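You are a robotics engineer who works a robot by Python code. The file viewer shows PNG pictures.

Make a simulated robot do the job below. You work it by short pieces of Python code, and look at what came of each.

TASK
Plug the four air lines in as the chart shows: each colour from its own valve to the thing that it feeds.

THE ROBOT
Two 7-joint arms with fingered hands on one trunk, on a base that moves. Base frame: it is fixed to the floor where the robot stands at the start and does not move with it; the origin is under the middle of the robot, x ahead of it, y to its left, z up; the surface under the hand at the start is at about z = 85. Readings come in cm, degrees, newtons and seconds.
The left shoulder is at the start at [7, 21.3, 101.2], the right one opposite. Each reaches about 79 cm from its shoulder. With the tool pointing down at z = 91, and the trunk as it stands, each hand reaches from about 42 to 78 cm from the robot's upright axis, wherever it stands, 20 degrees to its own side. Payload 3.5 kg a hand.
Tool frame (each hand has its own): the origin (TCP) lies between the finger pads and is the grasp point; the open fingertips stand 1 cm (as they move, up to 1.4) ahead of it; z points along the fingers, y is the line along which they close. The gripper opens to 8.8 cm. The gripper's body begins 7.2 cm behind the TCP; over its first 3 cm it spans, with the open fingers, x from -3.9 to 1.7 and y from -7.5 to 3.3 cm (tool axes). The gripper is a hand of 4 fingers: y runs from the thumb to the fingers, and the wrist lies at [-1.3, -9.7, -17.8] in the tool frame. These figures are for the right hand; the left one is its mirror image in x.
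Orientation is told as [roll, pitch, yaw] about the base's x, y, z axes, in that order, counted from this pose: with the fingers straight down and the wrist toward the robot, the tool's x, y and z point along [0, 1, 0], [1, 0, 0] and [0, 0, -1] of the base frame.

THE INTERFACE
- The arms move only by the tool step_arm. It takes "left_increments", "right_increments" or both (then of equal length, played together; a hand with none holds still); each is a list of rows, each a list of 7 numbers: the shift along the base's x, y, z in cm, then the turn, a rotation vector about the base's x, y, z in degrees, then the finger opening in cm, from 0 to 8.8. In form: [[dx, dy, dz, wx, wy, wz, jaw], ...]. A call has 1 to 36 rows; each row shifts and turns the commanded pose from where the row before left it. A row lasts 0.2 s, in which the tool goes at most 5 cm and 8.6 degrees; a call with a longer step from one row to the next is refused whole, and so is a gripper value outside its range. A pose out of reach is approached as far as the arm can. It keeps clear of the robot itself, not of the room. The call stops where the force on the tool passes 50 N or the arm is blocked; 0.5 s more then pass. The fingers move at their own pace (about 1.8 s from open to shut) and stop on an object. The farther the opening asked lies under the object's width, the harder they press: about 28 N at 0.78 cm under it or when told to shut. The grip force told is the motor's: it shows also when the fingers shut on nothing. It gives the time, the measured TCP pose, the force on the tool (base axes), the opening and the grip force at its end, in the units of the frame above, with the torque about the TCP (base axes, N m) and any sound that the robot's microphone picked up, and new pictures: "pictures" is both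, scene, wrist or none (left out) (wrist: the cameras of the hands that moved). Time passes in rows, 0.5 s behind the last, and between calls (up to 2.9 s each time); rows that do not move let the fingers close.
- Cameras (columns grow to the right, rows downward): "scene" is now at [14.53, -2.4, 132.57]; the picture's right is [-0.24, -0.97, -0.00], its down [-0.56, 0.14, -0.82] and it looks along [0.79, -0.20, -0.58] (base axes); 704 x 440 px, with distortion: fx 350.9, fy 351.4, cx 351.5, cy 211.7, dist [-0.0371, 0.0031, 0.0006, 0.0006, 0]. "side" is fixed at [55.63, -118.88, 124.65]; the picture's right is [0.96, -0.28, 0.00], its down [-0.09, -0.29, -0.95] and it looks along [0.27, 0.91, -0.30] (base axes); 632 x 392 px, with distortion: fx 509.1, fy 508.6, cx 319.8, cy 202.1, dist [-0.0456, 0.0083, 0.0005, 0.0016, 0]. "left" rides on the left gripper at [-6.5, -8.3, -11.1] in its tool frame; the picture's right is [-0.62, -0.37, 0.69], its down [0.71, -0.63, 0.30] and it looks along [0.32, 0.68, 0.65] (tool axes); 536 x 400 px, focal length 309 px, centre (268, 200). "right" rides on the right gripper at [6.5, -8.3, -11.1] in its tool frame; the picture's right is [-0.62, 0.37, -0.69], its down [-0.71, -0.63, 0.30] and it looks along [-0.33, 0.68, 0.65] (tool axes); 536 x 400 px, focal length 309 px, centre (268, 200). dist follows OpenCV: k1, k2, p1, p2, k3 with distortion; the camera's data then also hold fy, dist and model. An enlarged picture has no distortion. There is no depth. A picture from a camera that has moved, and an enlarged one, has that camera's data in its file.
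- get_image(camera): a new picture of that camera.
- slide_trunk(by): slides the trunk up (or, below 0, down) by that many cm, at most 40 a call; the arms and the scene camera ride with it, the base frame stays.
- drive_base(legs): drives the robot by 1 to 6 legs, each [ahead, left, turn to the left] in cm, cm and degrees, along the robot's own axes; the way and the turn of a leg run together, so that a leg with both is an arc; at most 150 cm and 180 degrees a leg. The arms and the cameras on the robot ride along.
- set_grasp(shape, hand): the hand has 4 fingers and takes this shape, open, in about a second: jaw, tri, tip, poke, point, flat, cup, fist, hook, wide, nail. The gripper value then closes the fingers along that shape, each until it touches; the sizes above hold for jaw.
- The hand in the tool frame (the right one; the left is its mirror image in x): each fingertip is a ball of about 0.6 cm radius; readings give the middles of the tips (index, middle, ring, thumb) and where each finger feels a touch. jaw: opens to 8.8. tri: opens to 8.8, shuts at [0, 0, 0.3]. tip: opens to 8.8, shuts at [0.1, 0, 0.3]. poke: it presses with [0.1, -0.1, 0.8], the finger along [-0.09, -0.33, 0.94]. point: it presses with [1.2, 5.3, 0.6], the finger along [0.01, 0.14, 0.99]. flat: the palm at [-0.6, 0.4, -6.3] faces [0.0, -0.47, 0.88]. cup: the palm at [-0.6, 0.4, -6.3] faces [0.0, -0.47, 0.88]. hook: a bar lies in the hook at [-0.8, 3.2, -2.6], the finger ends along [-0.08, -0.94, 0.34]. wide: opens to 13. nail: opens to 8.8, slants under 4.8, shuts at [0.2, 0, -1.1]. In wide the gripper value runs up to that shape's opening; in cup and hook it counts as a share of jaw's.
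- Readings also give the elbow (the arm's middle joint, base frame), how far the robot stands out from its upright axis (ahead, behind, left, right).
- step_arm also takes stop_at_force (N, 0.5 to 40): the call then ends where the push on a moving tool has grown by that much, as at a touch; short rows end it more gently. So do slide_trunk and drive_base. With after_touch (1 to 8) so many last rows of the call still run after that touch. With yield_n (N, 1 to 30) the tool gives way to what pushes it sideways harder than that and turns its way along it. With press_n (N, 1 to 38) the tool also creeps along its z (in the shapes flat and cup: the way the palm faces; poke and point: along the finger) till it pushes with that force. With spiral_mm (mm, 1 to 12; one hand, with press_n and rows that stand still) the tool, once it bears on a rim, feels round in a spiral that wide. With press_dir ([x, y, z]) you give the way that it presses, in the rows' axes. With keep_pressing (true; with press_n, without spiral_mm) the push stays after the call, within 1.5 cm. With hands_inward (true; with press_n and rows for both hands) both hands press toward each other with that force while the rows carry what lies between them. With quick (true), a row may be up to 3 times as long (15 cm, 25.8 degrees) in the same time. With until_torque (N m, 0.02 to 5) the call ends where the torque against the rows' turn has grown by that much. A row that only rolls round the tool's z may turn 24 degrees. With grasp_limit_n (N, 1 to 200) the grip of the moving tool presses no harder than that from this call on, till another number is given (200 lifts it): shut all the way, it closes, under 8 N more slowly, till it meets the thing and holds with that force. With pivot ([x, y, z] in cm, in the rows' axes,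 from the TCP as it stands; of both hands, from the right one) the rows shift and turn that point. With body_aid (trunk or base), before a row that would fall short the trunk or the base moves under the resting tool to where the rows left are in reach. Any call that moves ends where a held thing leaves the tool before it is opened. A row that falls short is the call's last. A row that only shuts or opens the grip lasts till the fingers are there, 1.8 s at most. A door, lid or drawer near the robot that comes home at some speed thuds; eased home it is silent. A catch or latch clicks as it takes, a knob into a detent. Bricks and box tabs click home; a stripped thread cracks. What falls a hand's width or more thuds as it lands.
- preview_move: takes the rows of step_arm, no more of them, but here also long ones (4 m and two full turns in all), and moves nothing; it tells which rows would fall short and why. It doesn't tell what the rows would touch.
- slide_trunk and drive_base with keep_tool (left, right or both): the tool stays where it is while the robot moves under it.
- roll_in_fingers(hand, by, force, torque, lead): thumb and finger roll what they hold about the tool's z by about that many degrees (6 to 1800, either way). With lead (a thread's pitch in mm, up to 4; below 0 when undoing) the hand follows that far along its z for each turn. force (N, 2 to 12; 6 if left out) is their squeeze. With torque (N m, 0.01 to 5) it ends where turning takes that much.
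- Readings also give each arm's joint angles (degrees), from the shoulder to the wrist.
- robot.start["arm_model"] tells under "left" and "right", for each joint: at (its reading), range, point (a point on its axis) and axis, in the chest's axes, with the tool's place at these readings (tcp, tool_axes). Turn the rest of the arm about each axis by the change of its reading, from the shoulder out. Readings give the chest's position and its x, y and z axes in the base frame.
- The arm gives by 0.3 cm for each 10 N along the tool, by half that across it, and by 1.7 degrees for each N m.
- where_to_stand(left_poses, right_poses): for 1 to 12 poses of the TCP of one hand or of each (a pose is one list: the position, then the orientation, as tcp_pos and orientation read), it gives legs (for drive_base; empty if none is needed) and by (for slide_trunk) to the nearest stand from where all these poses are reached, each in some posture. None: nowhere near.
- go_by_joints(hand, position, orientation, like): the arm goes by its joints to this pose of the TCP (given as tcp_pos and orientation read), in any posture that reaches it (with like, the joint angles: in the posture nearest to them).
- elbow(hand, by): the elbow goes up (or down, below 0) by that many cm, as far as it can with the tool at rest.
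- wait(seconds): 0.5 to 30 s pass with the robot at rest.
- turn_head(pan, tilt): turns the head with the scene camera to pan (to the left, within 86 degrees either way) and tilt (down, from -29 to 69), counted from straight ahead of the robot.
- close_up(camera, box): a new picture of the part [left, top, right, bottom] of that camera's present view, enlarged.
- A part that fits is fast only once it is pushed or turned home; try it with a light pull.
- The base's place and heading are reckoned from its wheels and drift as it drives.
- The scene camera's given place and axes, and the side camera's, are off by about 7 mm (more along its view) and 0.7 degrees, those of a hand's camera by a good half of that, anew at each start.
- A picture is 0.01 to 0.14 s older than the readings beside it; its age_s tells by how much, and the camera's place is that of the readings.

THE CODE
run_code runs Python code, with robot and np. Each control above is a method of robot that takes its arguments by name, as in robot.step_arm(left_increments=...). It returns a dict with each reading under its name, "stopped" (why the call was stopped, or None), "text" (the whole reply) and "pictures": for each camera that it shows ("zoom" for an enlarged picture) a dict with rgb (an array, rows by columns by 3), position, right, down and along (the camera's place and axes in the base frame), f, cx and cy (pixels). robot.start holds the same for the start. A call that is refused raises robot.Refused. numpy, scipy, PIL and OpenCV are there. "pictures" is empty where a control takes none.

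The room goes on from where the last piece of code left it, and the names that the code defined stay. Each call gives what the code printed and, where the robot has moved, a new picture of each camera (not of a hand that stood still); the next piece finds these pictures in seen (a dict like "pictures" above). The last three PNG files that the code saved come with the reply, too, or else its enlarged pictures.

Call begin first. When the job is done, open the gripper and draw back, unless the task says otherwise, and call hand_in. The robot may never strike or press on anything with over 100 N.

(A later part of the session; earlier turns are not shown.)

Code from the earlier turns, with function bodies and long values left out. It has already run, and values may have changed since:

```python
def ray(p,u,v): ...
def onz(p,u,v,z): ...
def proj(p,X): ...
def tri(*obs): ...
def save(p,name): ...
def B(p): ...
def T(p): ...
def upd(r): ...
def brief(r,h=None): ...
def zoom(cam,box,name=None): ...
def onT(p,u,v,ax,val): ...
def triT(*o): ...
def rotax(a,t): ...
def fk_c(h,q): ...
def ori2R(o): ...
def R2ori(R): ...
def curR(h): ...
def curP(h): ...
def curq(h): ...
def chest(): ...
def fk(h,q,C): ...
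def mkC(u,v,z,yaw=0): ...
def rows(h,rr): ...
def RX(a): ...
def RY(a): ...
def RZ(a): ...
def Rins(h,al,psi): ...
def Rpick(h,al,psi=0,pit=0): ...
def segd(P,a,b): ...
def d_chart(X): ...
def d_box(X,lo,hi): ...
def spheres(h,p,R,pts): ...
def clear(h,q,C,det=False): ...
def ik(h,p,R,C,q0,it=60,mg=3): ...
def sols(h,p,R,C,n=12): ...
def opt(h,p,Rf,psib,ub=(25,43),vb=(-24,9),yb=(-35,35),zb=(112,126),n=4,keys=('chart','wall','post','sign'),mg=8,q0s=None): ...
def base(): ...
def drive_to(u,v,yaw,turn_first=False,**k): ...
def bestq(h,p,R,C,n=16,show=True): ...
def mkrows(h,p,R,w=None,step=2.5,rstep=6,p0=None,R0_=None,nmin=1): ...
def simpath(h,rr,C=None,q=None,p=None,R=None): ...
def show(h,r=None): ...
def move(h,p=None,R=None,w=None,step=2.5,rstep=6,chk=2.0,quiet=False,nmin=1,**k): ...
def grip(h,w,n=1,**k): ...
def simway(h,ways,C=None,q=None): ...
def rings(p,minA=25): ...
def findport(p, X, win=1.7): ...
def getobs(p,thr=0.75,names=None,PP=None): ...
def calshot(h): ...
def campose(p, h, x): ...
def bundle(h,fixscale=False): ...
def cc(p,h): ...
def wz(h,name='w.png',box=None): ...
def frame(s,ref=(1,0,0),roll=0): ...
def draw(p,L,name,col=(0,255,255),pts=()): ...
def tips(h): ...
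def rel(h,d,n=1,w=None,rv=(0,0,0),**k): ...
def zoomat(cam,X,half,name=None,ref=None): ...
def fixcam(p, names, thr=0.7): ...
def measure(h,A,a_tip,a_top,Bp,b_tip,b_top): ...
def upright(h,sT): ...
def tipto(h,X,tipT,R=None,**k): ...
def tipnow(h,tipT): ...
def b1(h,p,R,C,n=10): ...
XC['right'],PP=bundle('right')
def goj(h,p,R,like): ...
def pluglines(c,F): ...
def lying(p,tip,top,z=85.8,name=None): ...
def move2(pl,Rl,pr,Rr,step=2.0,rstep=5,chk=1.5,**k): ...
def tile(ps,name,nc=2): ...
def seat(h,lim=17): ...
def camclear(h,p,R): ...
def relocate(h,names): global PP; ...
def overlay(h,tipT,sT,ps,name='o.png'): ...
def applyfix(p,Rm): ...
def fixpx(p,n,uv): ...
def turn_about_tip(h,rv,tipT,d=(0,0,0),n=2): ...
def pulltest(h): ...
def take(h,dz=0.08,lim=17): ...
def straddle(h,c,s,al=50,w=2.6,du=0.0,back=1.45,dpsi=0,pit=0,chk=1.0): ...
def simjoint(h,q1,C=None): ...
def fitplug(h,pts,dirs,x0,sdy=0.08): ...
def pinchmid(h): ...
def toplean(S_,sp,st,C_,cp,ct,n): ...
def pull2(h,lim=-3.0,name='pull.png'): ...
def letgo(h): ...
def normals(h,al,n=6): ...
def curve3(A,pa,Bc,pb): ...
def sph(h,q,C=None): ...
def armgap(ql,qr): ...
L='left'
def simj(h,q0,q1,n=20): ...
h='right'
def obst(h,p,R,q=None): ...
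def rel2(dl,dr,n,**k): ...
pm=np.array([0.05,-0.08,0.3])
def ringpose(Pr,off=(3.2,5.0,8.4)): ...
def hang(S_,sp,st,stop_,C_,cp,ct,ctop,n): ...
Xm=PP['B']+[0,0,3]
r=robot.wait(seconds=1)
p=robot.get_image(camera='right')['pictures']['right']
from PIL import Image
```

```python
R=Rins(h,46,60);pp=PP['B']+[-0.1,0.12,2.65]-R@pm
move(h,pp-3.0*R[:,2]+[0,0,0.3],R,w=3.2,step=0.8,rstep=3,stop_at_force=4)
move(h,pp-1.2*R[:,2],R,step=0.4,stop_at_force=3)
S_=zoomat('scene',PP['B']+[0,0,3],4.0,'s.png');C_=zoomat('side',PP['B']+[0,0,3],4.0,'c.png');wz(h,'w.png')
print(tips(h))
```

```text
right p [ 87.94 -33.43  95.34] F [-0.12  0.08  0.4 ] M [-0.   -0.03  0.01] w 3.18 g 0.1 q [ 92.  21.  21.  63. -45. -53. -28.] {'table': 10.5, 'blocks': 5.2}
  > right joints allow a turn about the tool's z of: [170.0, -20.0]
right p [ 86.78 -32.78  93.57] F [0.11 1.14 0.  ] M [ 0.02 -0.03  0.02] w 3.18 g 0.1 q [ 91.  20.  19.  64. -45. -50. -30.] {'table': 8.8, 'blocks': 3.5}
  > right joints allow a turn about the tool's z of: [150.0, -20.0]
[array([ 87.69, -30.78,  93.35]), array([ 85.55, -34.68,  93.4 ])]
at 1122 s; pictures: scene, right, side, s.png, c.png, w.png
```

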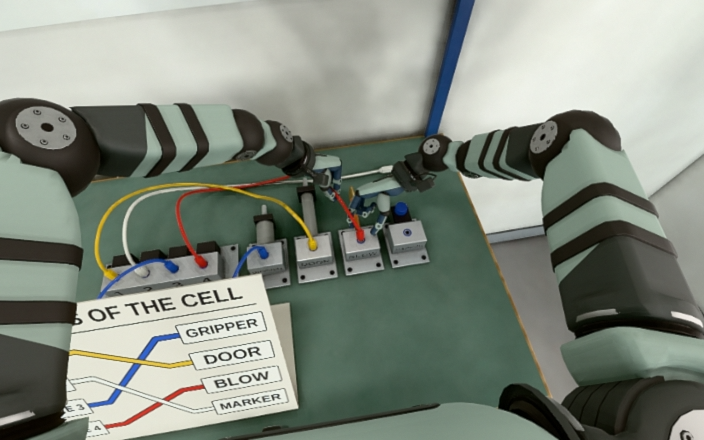

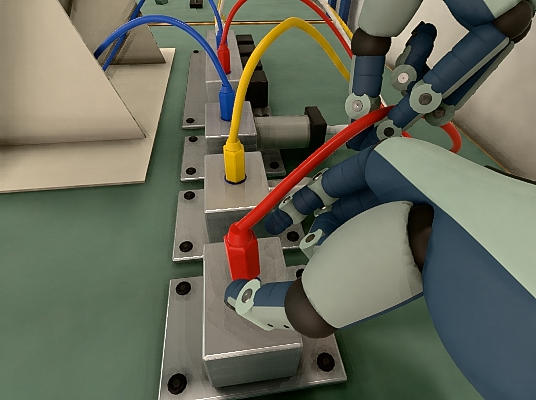

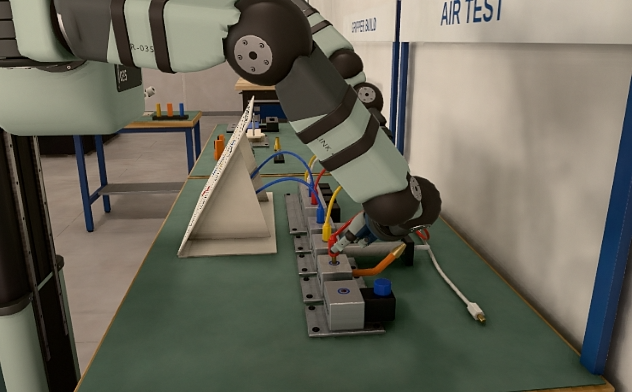

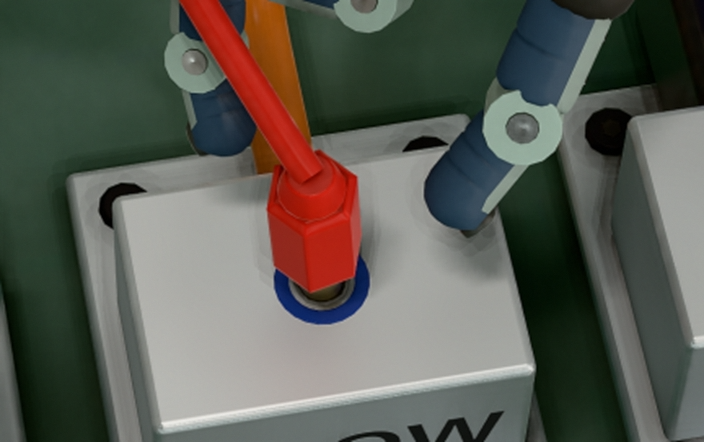

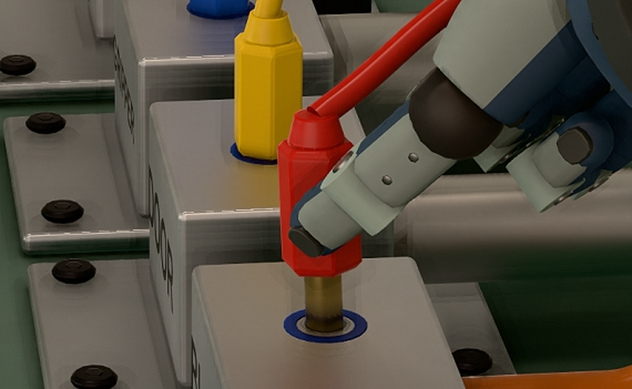

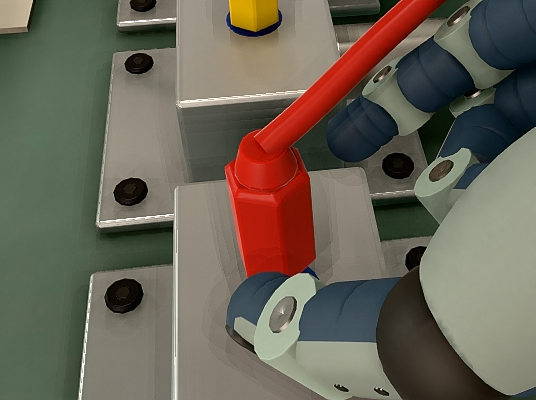

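```python
move(h,pp,R,step=0.3,stop_at_force=3)
r=grip(h,2.2,3);show(h,r)
S_=zoomat('scene',PP['B']+[0,0,3],4.0,'s.png');C_=zoomat('side',PP['B']+[0,0,3],4.0,'c.png');wz(h,'w.png')
print(tips(h))
```

```text
right p [ 86.09 -32.58  93.02] F [0.49 0.69 0.7 ] M [ 0.05  0.01 -0.01] w 3.18 g 0.0 q [ 92.  19.  18.  67. -45. -47. -31.] {'table': 8.3, 'blocks': 3.0}
  > right joints allow a turn about the tool's z of: [140.0, -20.0]
right p [ 86.05 -32.63  93.03] F [-0.21  0.06  0.2 ] M [-0.02 -0.    0.03] w 2.01 g 0.0 q [ 92.  19.  18.  67. -45. -47. -31.] {'table': 8.3, 'blocks': 3.0}
  > left_mean force: [0.03, 0.26, -0.2]
  > right_mean force: [0.01, -0.15, 0.18]
  > right joints allow a turn about the tool's z of: [140.0, -20.0]
[array([ 86.7 , -31.07,  92.81]), array([ 84.91, -34.09,  92.82])]
at 1125 s; pictures: scene, right, side, s.png, c.png, w.png
```

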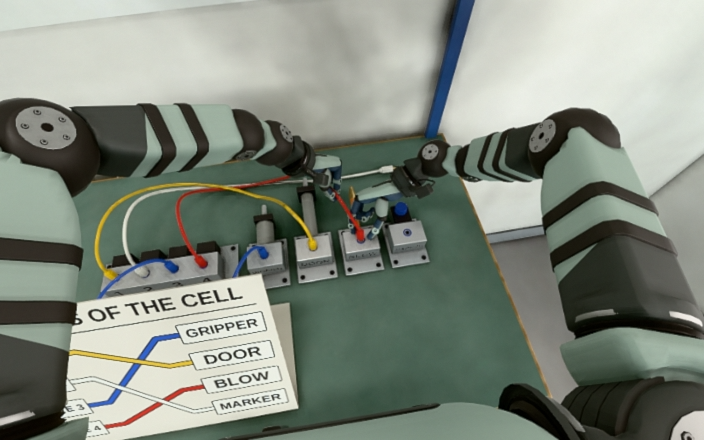

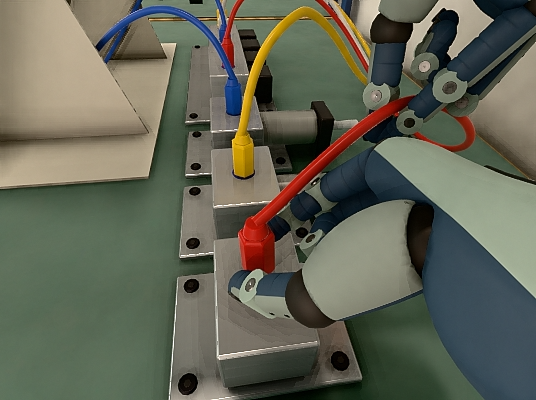

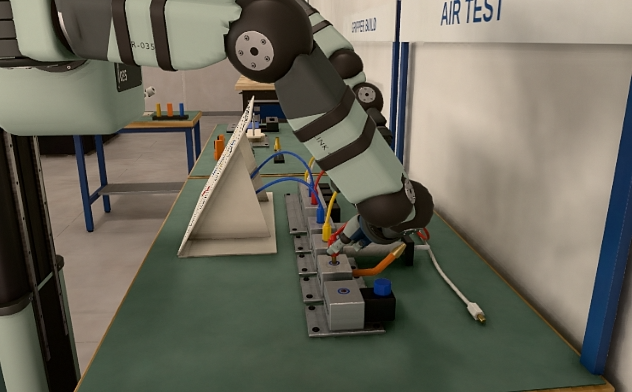

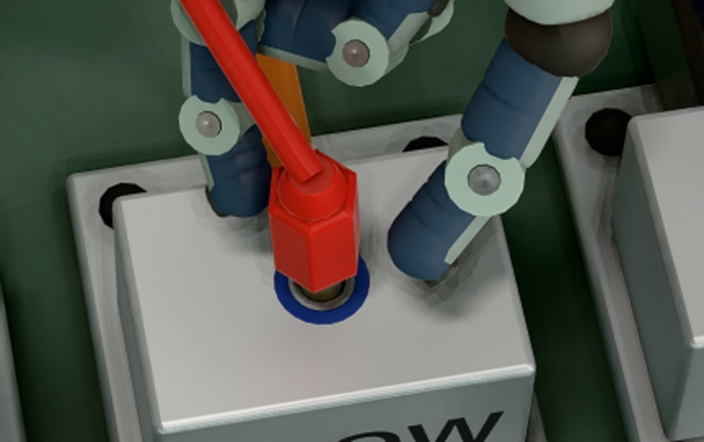

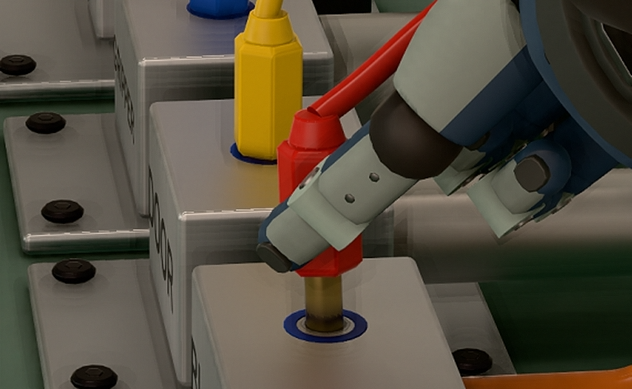

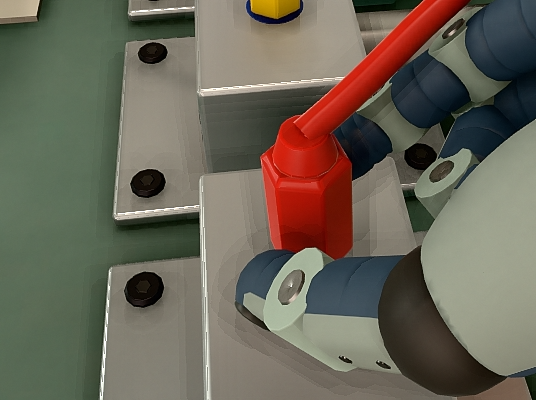

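```python
rel(h,[0.0,0.2,0],n=2)
r=grip(h,0.0,4,grasp_limit_n=6);show(h,r)
S_=zoomat('scene',PP['B']+[0,0,3],4.0,'s.png');C_=zoomat('side',PP['B']+[0,0,3],4.0,'c.png');wz(h,'w.png')
print(tips(h));normals(h,46,3)
```

```text
right p [ 85.94 -32.37  93.22] F [-0.27  0.36 -1.1 ] M [-0.01  0.03  0.01] w 2.03 g 0.2 q [ 92.  19.  17.  67. -45. -46. -31.] {'table': 8.4, 'blocks': 3.1}
  > right joints allow a turn about the tool's z of: [140.0, -20.0]
right p [ 85.96 -32.37  93.22] F [-0.27  0.36 -0.8 ] M [-0.01 -0.   -0.03] w 1.12 g 5.8 q [ 92.  19.  17.  67. -45. -46. -31.] {'table': 8.4, 'blocks': 3.1}
  > left_mean force: [-0.39, -0.21, -0.17]
  > right_mean force: [0.12, -0.03, -0.04]
  > right_touch: [[0.06, 0.75, 0.3], -, -, [0.11, -0.66, 0.35]]
  > right joints allow a turn about the tool's z of: [140.0, -20.0]
[array([ 86.34, -31.2 ,  93.02]), array([ 85.31, -33.24,  93.08])]
[[ 0.02  0.8   0.31]
 [ 0.12 -0.74  0.27]
 [ 0.04  1.21  0.33]
 [-0.02 -1.07  0.19]] g 5.9 w 1.12
outward comps -0.025882164081490792 0.15488162732428387 sep 1.5333333333333332
at 1128 s; pictures: scene, right, side, s.png, c.png, w.png
```

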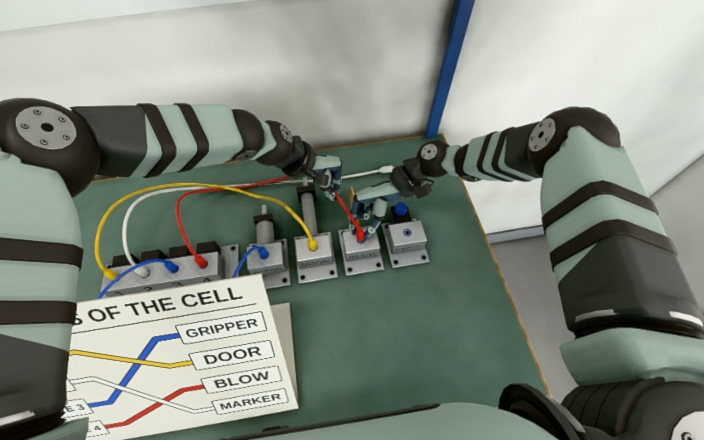

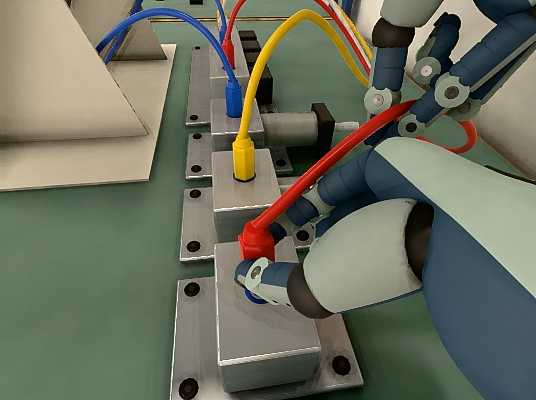

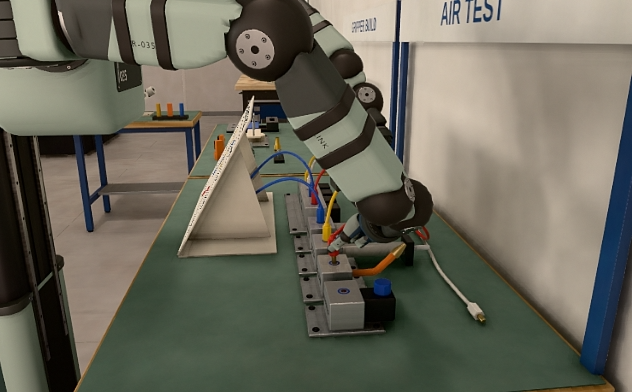

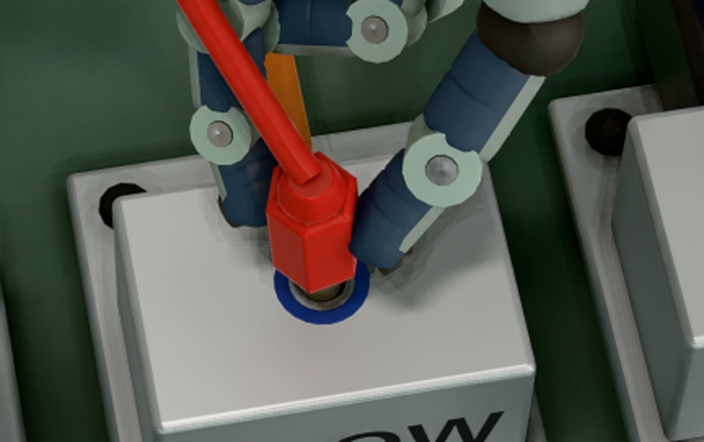

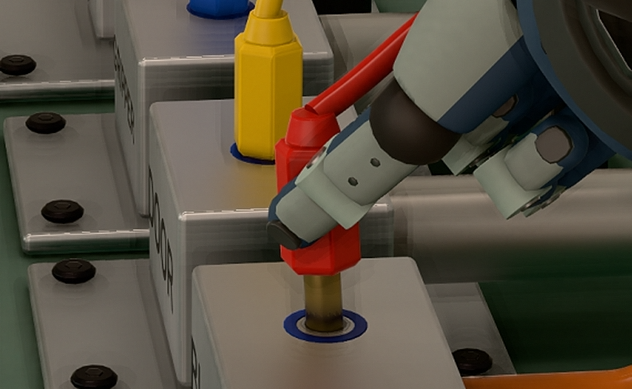

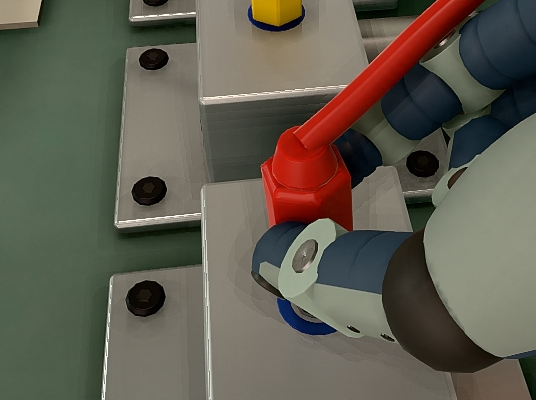

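```python
r=rel2([0.05,-0.05,-0.2],[0.12,-0.1,-0.2],2)
r=rel2([0,0,-0.7],[0,0,-0.7],7,stop_at_force=3.5);print(r['stopped'])
S_=zoomat('scene',PP['B']+[0,0,3],4.0,'s.png');C_=zoomat('side',PP['B']+[0,0,3],4.0,'c.png');wz(h,'w.png')
print(tips(h));normals(h,46,3)
```

```text
left p [ 93.26 -28.51  96.55] F [0.05 0.31 0.2 ] M [0.03 0.02 0.01] w 0.0 g 5.1 q [105.   6.  44.  79.  15. -15. -37.] {'chart': 11.4, 'blocks': 8.3}
right p [ 86.2  -32.37  92.87] F [-1.11  0.52  1.3 ] M [0. 0. 0.] w 1.13 g 6.2 q [ 91.  19.  18.  66. -45. -47. -31.] {'table': 8.3, 'blocks': 3.0}
  > right_touch: [[0.0, 0.83, 0.3], -, -, [0.17, -0.71, 0.25]]
  > left joints allow a turn about the tool's z of: [60.0, -70.0]
  > right joints allow a turn about the tool's z of: [140.0, -20.0]
left p [ 93.49 -28.36  96.36] F [0.06 0.82 0.9 ] M [-0.01 -0.01  0.04] w 0.0 g 5.1 q [104.   6.  44.  79.  15. -15. -37.] {'chart': 11.3, 'blocks': 8.1}
right p [ 86.29 -32.29  92.69] F [-1.34 -0.44  0.2 ] M [ 0.02 -0.01  0.  ] w 1.18 g 6.0 q [ 91.  19.  18.  66. -45. -47. -31.] {'table': 8.0, 'blocks': 2.7}
  STOPPED stopped in row 5 (right hand): the force on the tool changed by as much as was asked; the commanded pose now lies on the row's line, as far along as the tool got
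  > right_touch: [[0.19, 0.79, 0.33], -, -, [0.2, -0.74, 0.33]]
  > left joints allow a turn about the tool's z of: [60.0, -70.0]
  > right joints allow a turn about the tool's z of: [140.0, -20.0]
  > stopped in row 5 (right hand): the force on the tool changed by as much as was asked; the commanded pose now lies on the row's line, as far along as the tool got
stopped in row 5 (right hand): the force on the tool changed by as much as was asked; the commanded pose now lies on the row's line, as far along as the tool got
[array([ 86.63, -31.22,  92.54]), array([ 85.42, -33.15,  92.58])]
[[ 0.09  0.81  0.3 ]
 [ 0.07 -0.79  0.29]
 [ 0.06  1.09  0.28]
 [ 0.13 -1.18  0.3 ]] g 6.0 w 1.2
outward comps 0.03514427568761076 -0.04887290023092632 sep 1.6033333333333335
at 1132 s; pictures: scene, right, left, side, s.png, c.png, w.png
```

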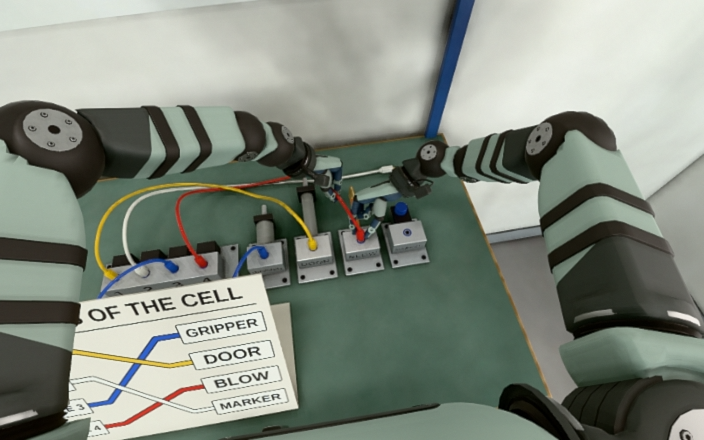

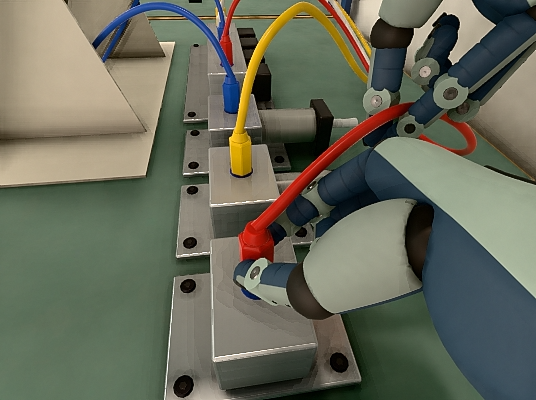

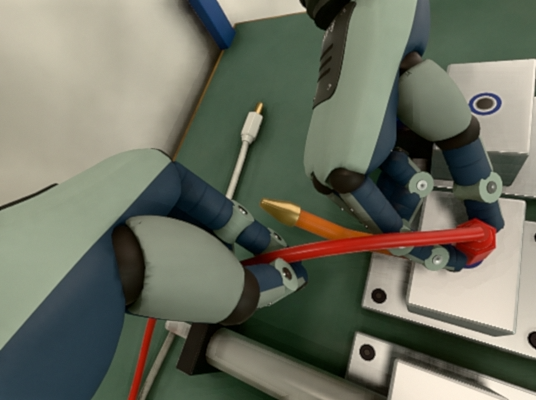

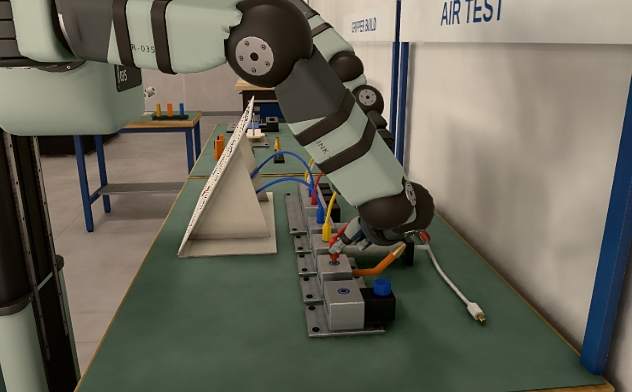

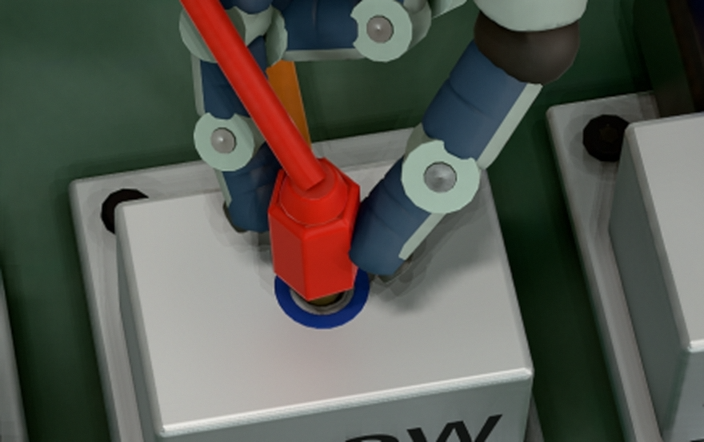

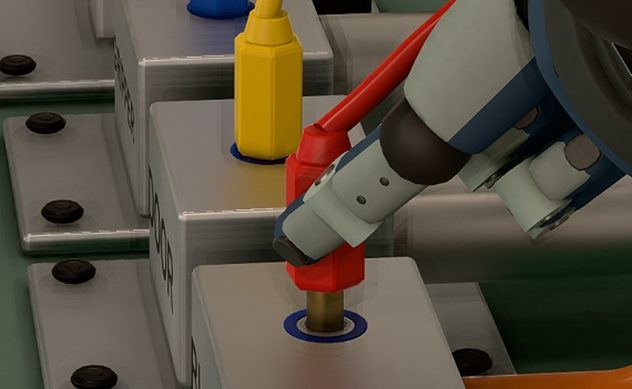

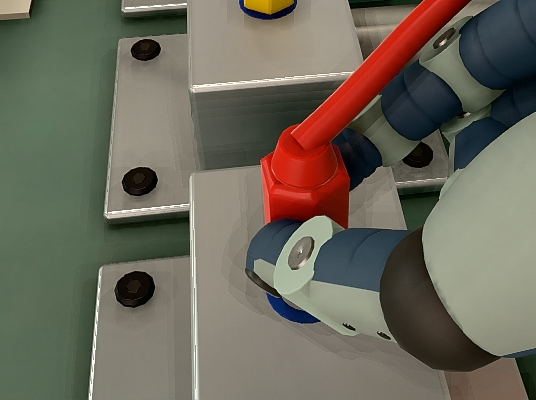

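```python
r=rel2([-0.05,0,-0.05],[-0.12,-0.05,-0.05],2)
r=rel2([0,0,-0.6],[0,0,-0.6],6,stop_at_force=5);print(r['stopped'])
S_=zoomat('scene',PP['B']+[0,0,3],4.0,'s.png');C_=zoomat('side',PP['B']+[0,0,3],4.0,'c.png');wz(h,'w.png')
print(tips(h));normals(h,46,3)
```

```text
left p [ 93.31 -28.45  96.2 ] F [-1.01 -0.58 -0.9 ] M [ 0.02  0.02 -0.02] w 0.0 g 5.6 q [104.   6.  43.  79.  15. -15. -37.] {'chart': 11.2, 'blocks': 8.0}
right p [ 85.97 -32.41  92.69] F [0.13 0.43 0.6 ] M [ 0.01 -0.05  0.  ] w 1.18 g 6.0 q [ 91.  19.  18.  66. -45. -47. -31.] {'table': 8.1, 'blocks': 2.8}
  > right_touch: [[-0.01, 0.83, 0.27], -, -, [0.09, -0.76, 0.34]]
  > left joints allow a turn about the tool's z of: [60.0, -70.0]
  > right joints allow a turn about the tool's z of: [140.0, -20.0]
left p [ 93.24 -28.55  95.85] F [ 0.98  0.78 -1.2 ] M [0.02 0.01 0.01] w 0.0 g 5.1 q [104.   6.  43.  79.  15. -15. -37.] {'chart': 11.0, 'blocks': 7.7}
right p [ 86.12 -32.31  92.61] F [ 0.51 -0.62  2.5 ] M [-0.02  0.02  0.  ] w 1.09 g 6.2 q [ 91.  19.  18.  66. -45. -47. -31.] {'table': 7.9, 'blocks': 2.6}
  STOPPED stopped in row 5 (right hand): the force on the tool changed by as much as was asked; the commanded pose now lies on the row's line, as far along as the tool got
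  > right_touch: [[0.11, 0.74, 0.3], -, -, [0.2, -0.83, 0.25]]
  > left joints allow a turn about the tool's z of: [60.0, -70.0]
  > right joints allow a turn about the tool's z of: [140.0, -20.0]
  > stopped in row 5 (right hand): the force on the tool changed by as much as was asked; the commanded pose now lies on the row's line, as far along as the tool got
stopped in row 5 (right hand): the force on the tool changed by as much as was asked; the commanded pose now lies on the row's line, as far along as the tool got
[array([ 86.46, -31.25,  92.46]), array([ 85.26, -33.21,  92.6 ])]
[[ 0.12  0.7   0.3 ]
 [ 0.19 -0.76  0.3 ]
 [ 0.06  1.09  0.28]
 [ 0.19 -1.21  0.22]] g 5.9 w 1.09
outward comps 0.05606629823431283 0.055149384692629894 sep 1.46
at 1135 s; pictures: scene, left, side, s.png, c.png, w.png
```

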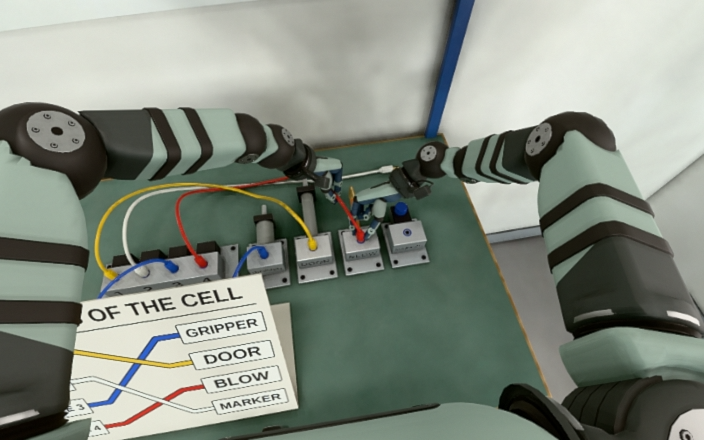

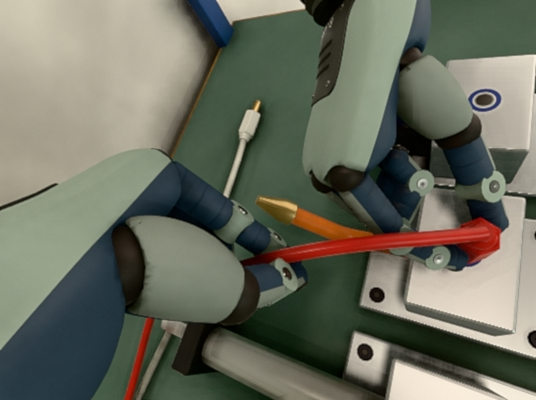

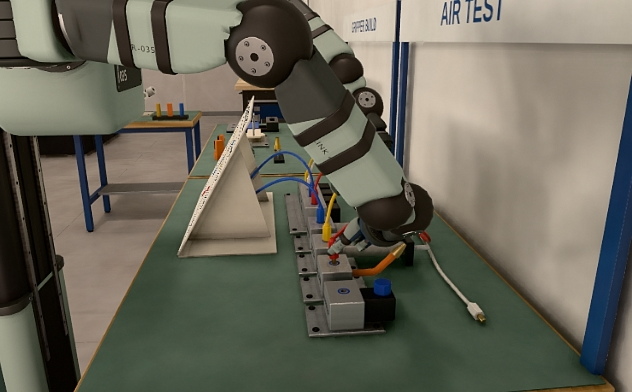

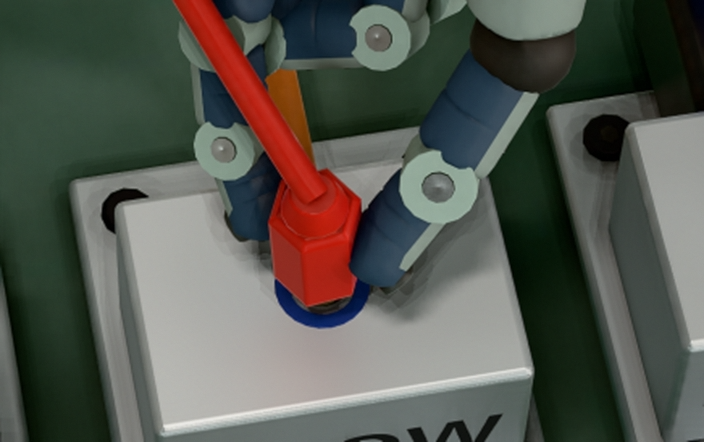

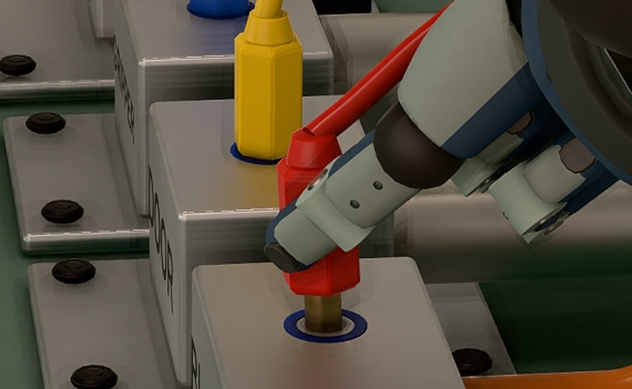

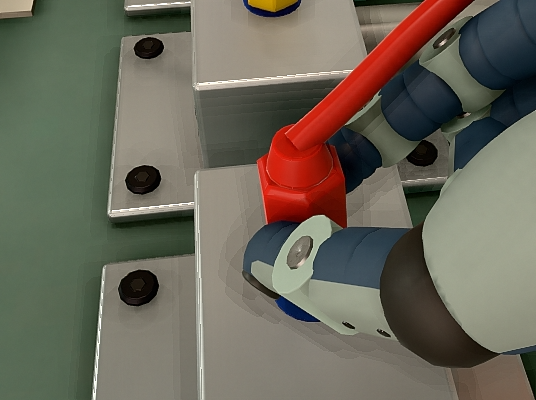

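```python
rel(h,[0.08,0,0.0],n=2)
r=grip(h,0.0,4,grasp_limit_n=14);show(h,r);normals(h,46,3)
r=grip(h,0.0,4,grasp_limit_n=25);show(h,r);normals(h,46,3)
S_=zoomat('scene',PP['B']+[0,0,3],4.0,'s.png');C_=zoomat('side',PP['B']+[0,0,3],4.0,'c.png');wz(h,'w.png')
print(tips(h))
```

```text
right p [ 86.05 -32.56  92.62] F [-1.41 -0.65  1.5 ] M [ 0.   -0.01 -0.01] w 1.09 g 6.0 q [ 91.  19.  18.  66. -45. -47. -31.] {'table': 7.9, 'blocks': 2.6}
  > right_touch: [[0.11, 0.73, 0.38], -, -, [0.23, -0.83, 0.3]]
  > right joints allow a turn about the tool's z of: [140.0, -20.0]
right p [ 86.03 -32.53  92.62] F [-1.05 -0.39  0.7 ] M [ 0.02 -0.05  0.  ] w 0.98 g 13.7 q [ 91.  19.  18.  66. -45. -47. -31.] {'table': 8.0, 'blocks': 2.7}
  > left_mean force: [0.77, 0.18, 0.14]
  > right_mean force: [-0.78, -0.16, 1.3]
  > right_touch: [[0.07, 0.63, 0.33], -, -, [0.13, -0.92, 0.26]]
  > right joints allow a turn about the tool's z of: [140.0, -20.0]
[[ 0.13  0.69  0.32]
 [ 0.09 -0.8   0.27]
 [ 0.11  0.99  0.26]
 [ 0.07 -1.17  0.28]] g 14.2 w 0.98
outward comps 0.054655756095036825 0.006699769405793431 sep 1.4933333333333332
right p [ 86.02 -32.56  92.6 ] F [-0.47 -1.4   0.5 ] M [ 0.02 -0.01  0.01] w 0.84 g 24.9 q [ 91.  19.  18.  66. -45. -47. -31.] {'table': 8.0, 'blocks': 2.7}
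  > left_mean force: [0.45, 0.16, -0.11]
  > right_mean force: [-0.66, -0.68, 0.11]
  > right_touch: [[0.07, 0.74, 0.34], -, -, [0.14, -0.73, 0.36]]
  > right joints allow a turn about the tool's z of: [140.0, -20.0]
[[ 0.1   0.78  0.29]
 [ 0.09 -0.66  0.27]
 [ 0.11  0.99  0.26]
 [ 0.08 -1.12  0.17]] g 25.2 w 0.84
outward comps 0.01694913820709957 0.08127836307291728 sep 1.4433333333333334
[array([ 86.3 , -31.57,  92.5 ]), array([ 85.31, -33.43,  92.54])]
at 1139 s; pictures: scene, side, s.png, c.png, w.png
```

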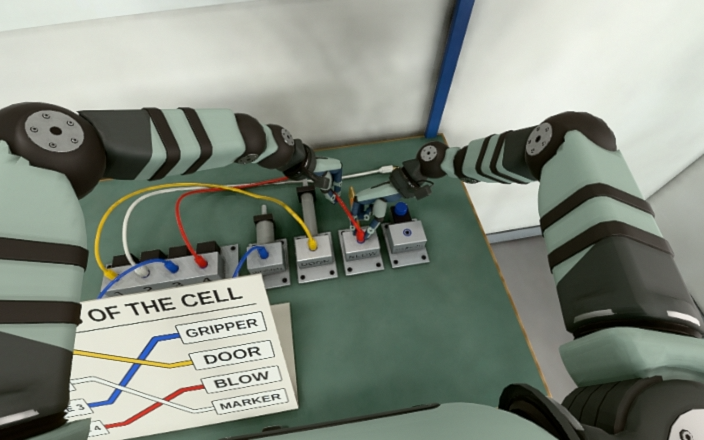

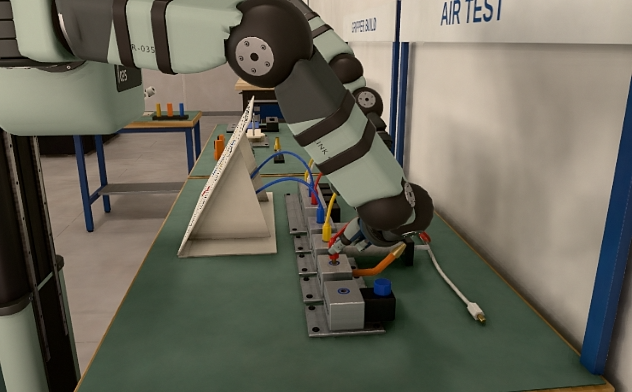

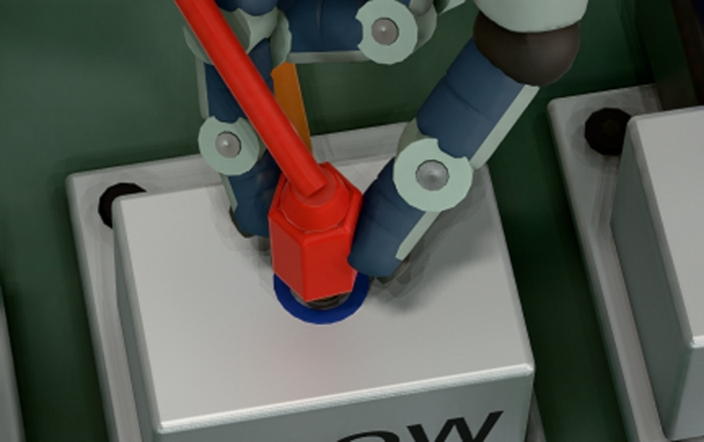

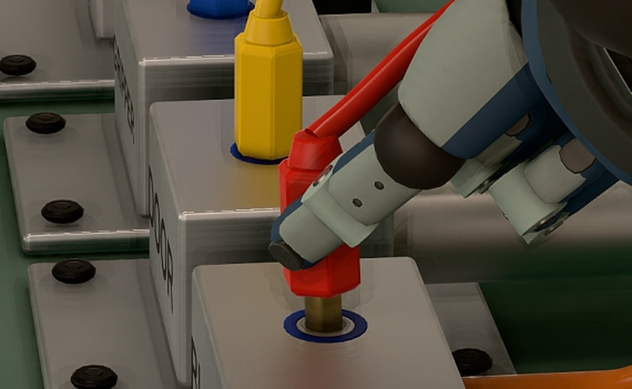

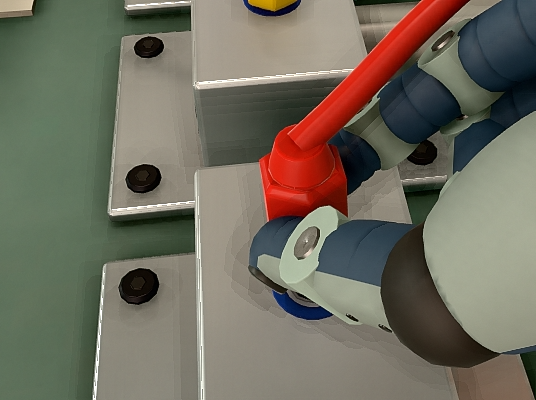

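```python
r=rel2([0,0,-0.9],[0.03,0,-1.6],14,stop_at_force=20);print(r['stopped']);print([l for l in r['text'].split('\n') if 'heard' in l or 'sound' in l])
S_=zoomat('scene',PP['B']+[0,0,3],4.0,'s.png');C_=zoomat('side',PP['B']+[0,0,3],4.0,'c.png');wz(h,'w.png')
```

```text
left p [ 93.32 -28.35  94.99] F [-0.03 -0.41  0.7 ] M [ 0.02  0.   -0.04] w 0.0 g 5.1 q [103.   6.  43.  78.  14. -15. -38.] {'chart': 10.4, 'table': 11.4, 'blocks': 6.8}
right p [ 86.36 -32.54  91.82] F [-0.08 -3.06 18.9 ] M [0.08 0.01 0.  ] w 0.87 g 25.0 q [ 88.  19.  20.  62. -45. -48. -31.] {'table': 7.0, 'blocks': 1.7}
  > right_touch: [[0.21, 0.6, 0.27], -, -, [0.52, -0.81, 0.34]]
  > left joints allow a turn about the tool's z of: [60.0, -70.0]
  > right joints allow a turn about the tool's z of: [130.0, -20.0]
None
[]
at 1143 s; pictures: scene, right, left, side, s.png, c.png, w.png
```

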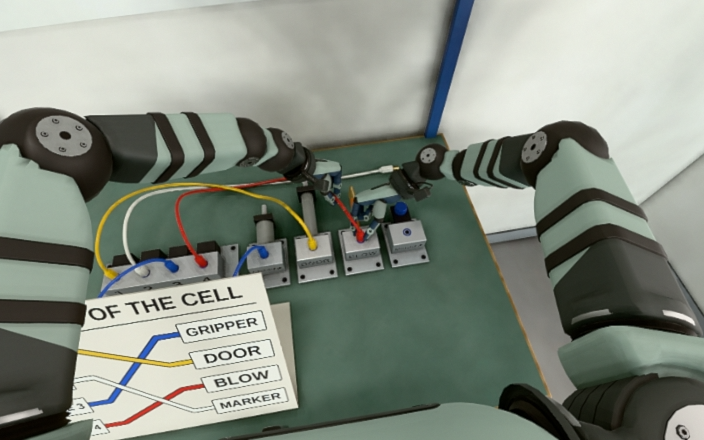

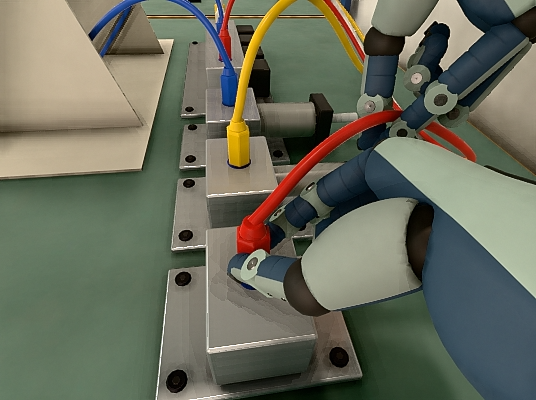

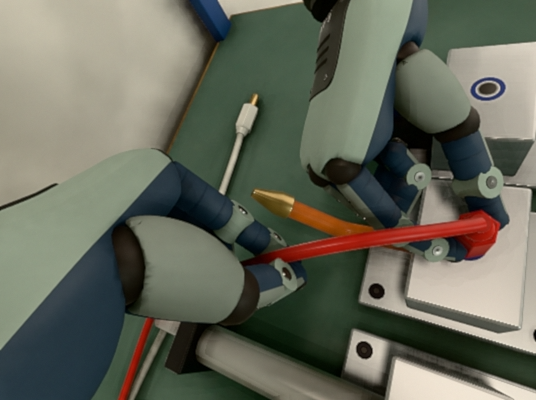

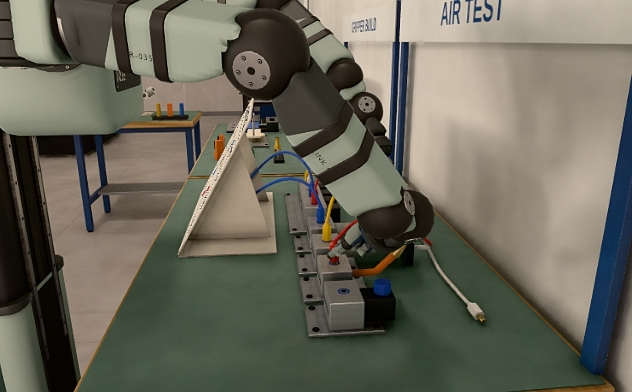

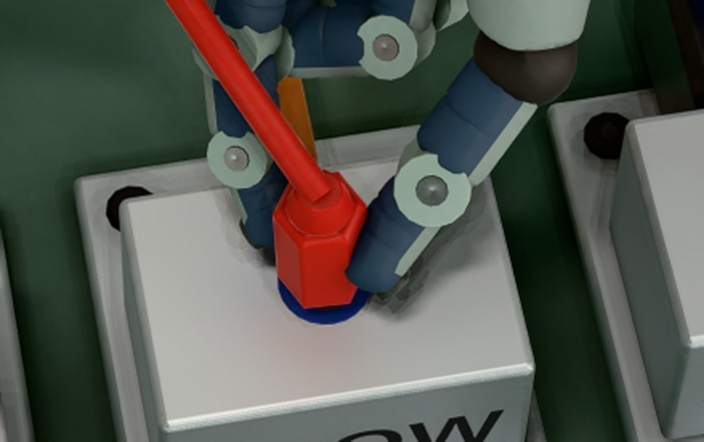

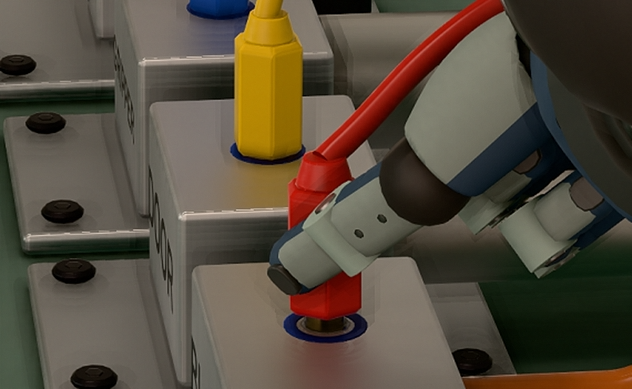

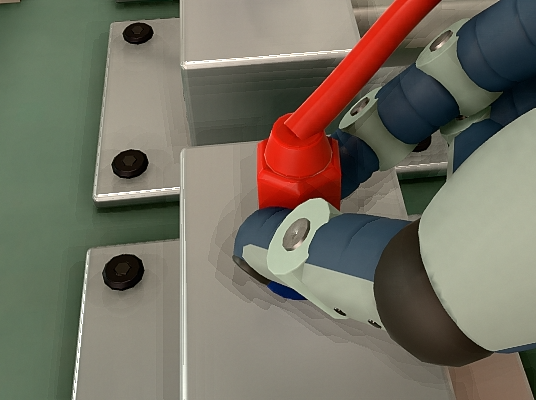

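```python
r=rel(h,[-0.05,-0.15,0],n=2)
r=rel(h,[0,0,-0.6],n=8,stop_at_force=6)
S_=zoomat('scene',PP['B']+[0,0,3],4.0,'s.png');C_=zoomat('side',PP['B']+[0,0,3],4.0,'c.png');wz(h,'w.png')
```

```text
right p [ 86.33 -32.61  91.5 ] F [ 0.72 -0.08  8.9 ] M [ 0.07 -0.03  0.01] w 0.87 g 24.7 q [ 88.  19.  19.  62. -45. -48. -31.] {'table': 6.8, 'blocks': 1.5}
  > right_touch: [[0.11, 0.75, 0.31], -, -, [0.38, -0.79, 0.3]]
  > right joints allow a turn about the tool's z of: [130.0, -20.0]
  > heard: snap
right p [ 86.44 -32.39  91.54] F [-0.45  0.23  2.9 ] M [0.09 0.02 0.03] w 0.86 g 25.2 q [ 88.  19.  20.  62. -46. -48. -32.] {'table': 6.9, 'blocks': 1.6}
  STOPPED stopped in row 5 (right hand): the force on the tool changed by as much as was asked; the commanded pose now lies on the row's line, as far along as the tool got
  > right_touch: [[0.16, 0.68, 0.32], -, -, [0.28, -0.78, 0.35]]
  > right joints allow a turn about the tool's z of: [140.0, -20.0]
  > stopped in row 5 (right hand): the force on the tool changed by as much as was asked; the commanded pose now lies on the row's line, as far along as the tool got
at 1145 s; pictures: scene, side, s.png, c.png, w.png
```

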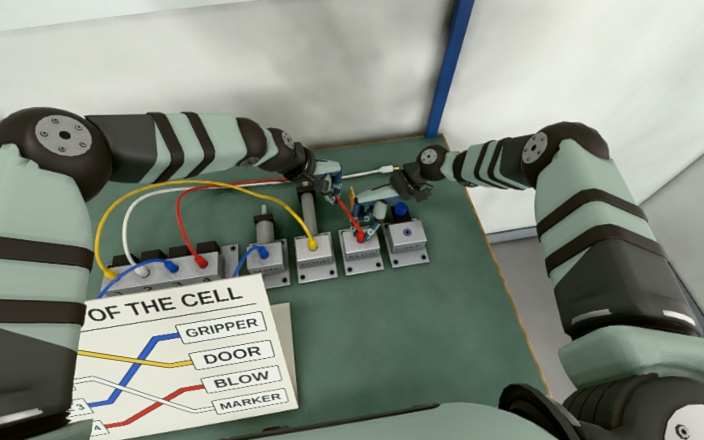

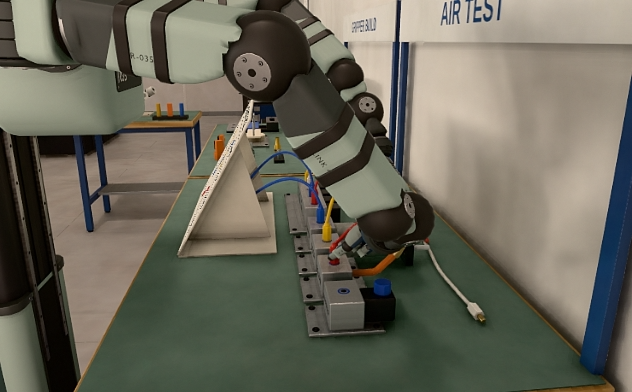

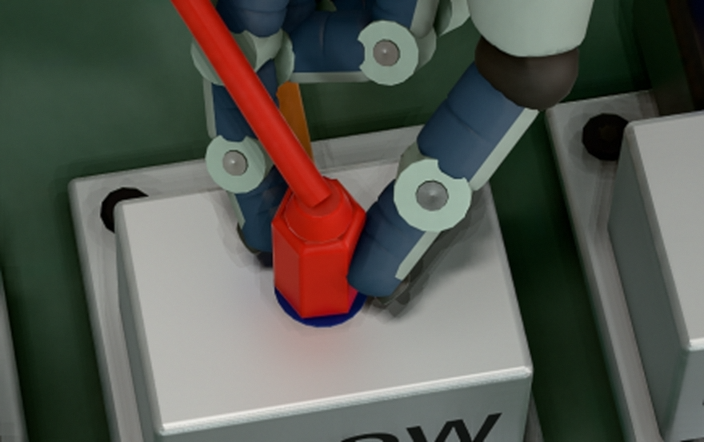

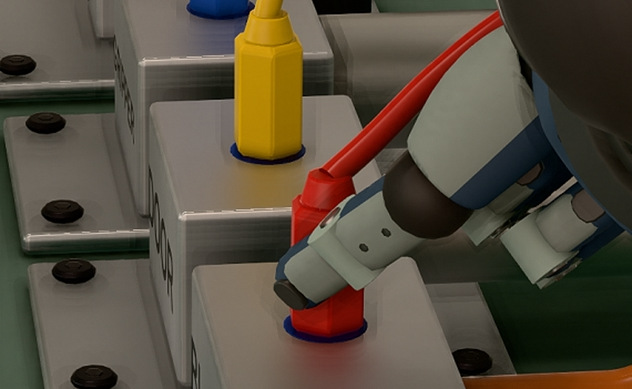

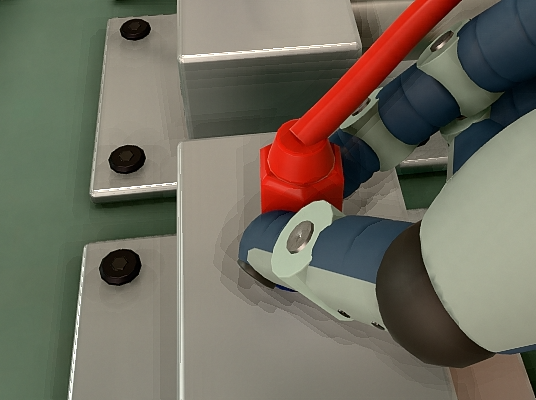

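```python
pull2(h)
letgo(h)
S_=zoomat('scene',PP['B']+[0,0,3],4.0,'s.png');C_=zoomat('side',PP['B']+[0,0,3],4.0,'c.png')
```

```text
pull [-0.54  0.12  2.69] rise 0.0
  pull [-0.99  0.1   0.19] rise 0.03
  pull [-1.5   1.31 -0.23] rise 0.05
  pull [-1.33  1.7   0.2 ] rise 0.05
  pull [-0.73  1.81 -0.47] rise 0.05
  pull [-1.03  1.47 -0.75] rise 0.05
  pull [-0.94  1.8  -3.72] rise 0.1
right p [ 86.43 -32.53  91.57] F [ 0.89  1.27 -0.3 ] M [ 0.05 -0.02  0.  ] w 0.83 g 25.1 q [ 88.  19.  19.  63. -46. -48. -32.] {'table': 7.0, 'blocks': 1.7}
right p [ 86.36 -32.55  91.57] F [ 0.91 -0.55  4.4 ] M [0.08 0.   0.  ] w 0.84 g 25.2 q [ 88.  19.  20.  62. -46. -48. -32.] {'table': 6.7, 'blocks': 1.4}
  > right_touch: [[0.14, 0.68, 0.27], -, -, [0.54, -0.79, 0.35]]
  > right joints allow a turn about the tool's z of: [140.0, -20.0]
right p [ 86.16 -32.64  91.5 ] F [-0.33  0.15  0.3 ] M [ 0.01 -0.02 -0.01] w 3.22 g 0.1 q [ 88.  19.  19.  63. -45. -48. -32.] {'table': 6.9, 'blocks': 1.6}
  > left_mean force: [0.23, 0.07, -0.15]
  > right_mean force: [0.87, 0.33, 0.16]
  > right joints allow a turn about the tool's z of: [140.0, -20.0]
right p [ 88.28 -33.69  94.47] F [-0.48 -0.18  0.8 ] M [-0.04 -0.01 -0.01] w 3.22 g 0.0 q [ 90.  21.  22.  60. -46. -53. -29.] {'table': 9.8, 'blocks': 4.5}
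  > right joints allow a turn about the tool's z of: [160.0, -20.0]
at 1159 s; pictures: scene, right, side, pull.png, s.png, c.png
```

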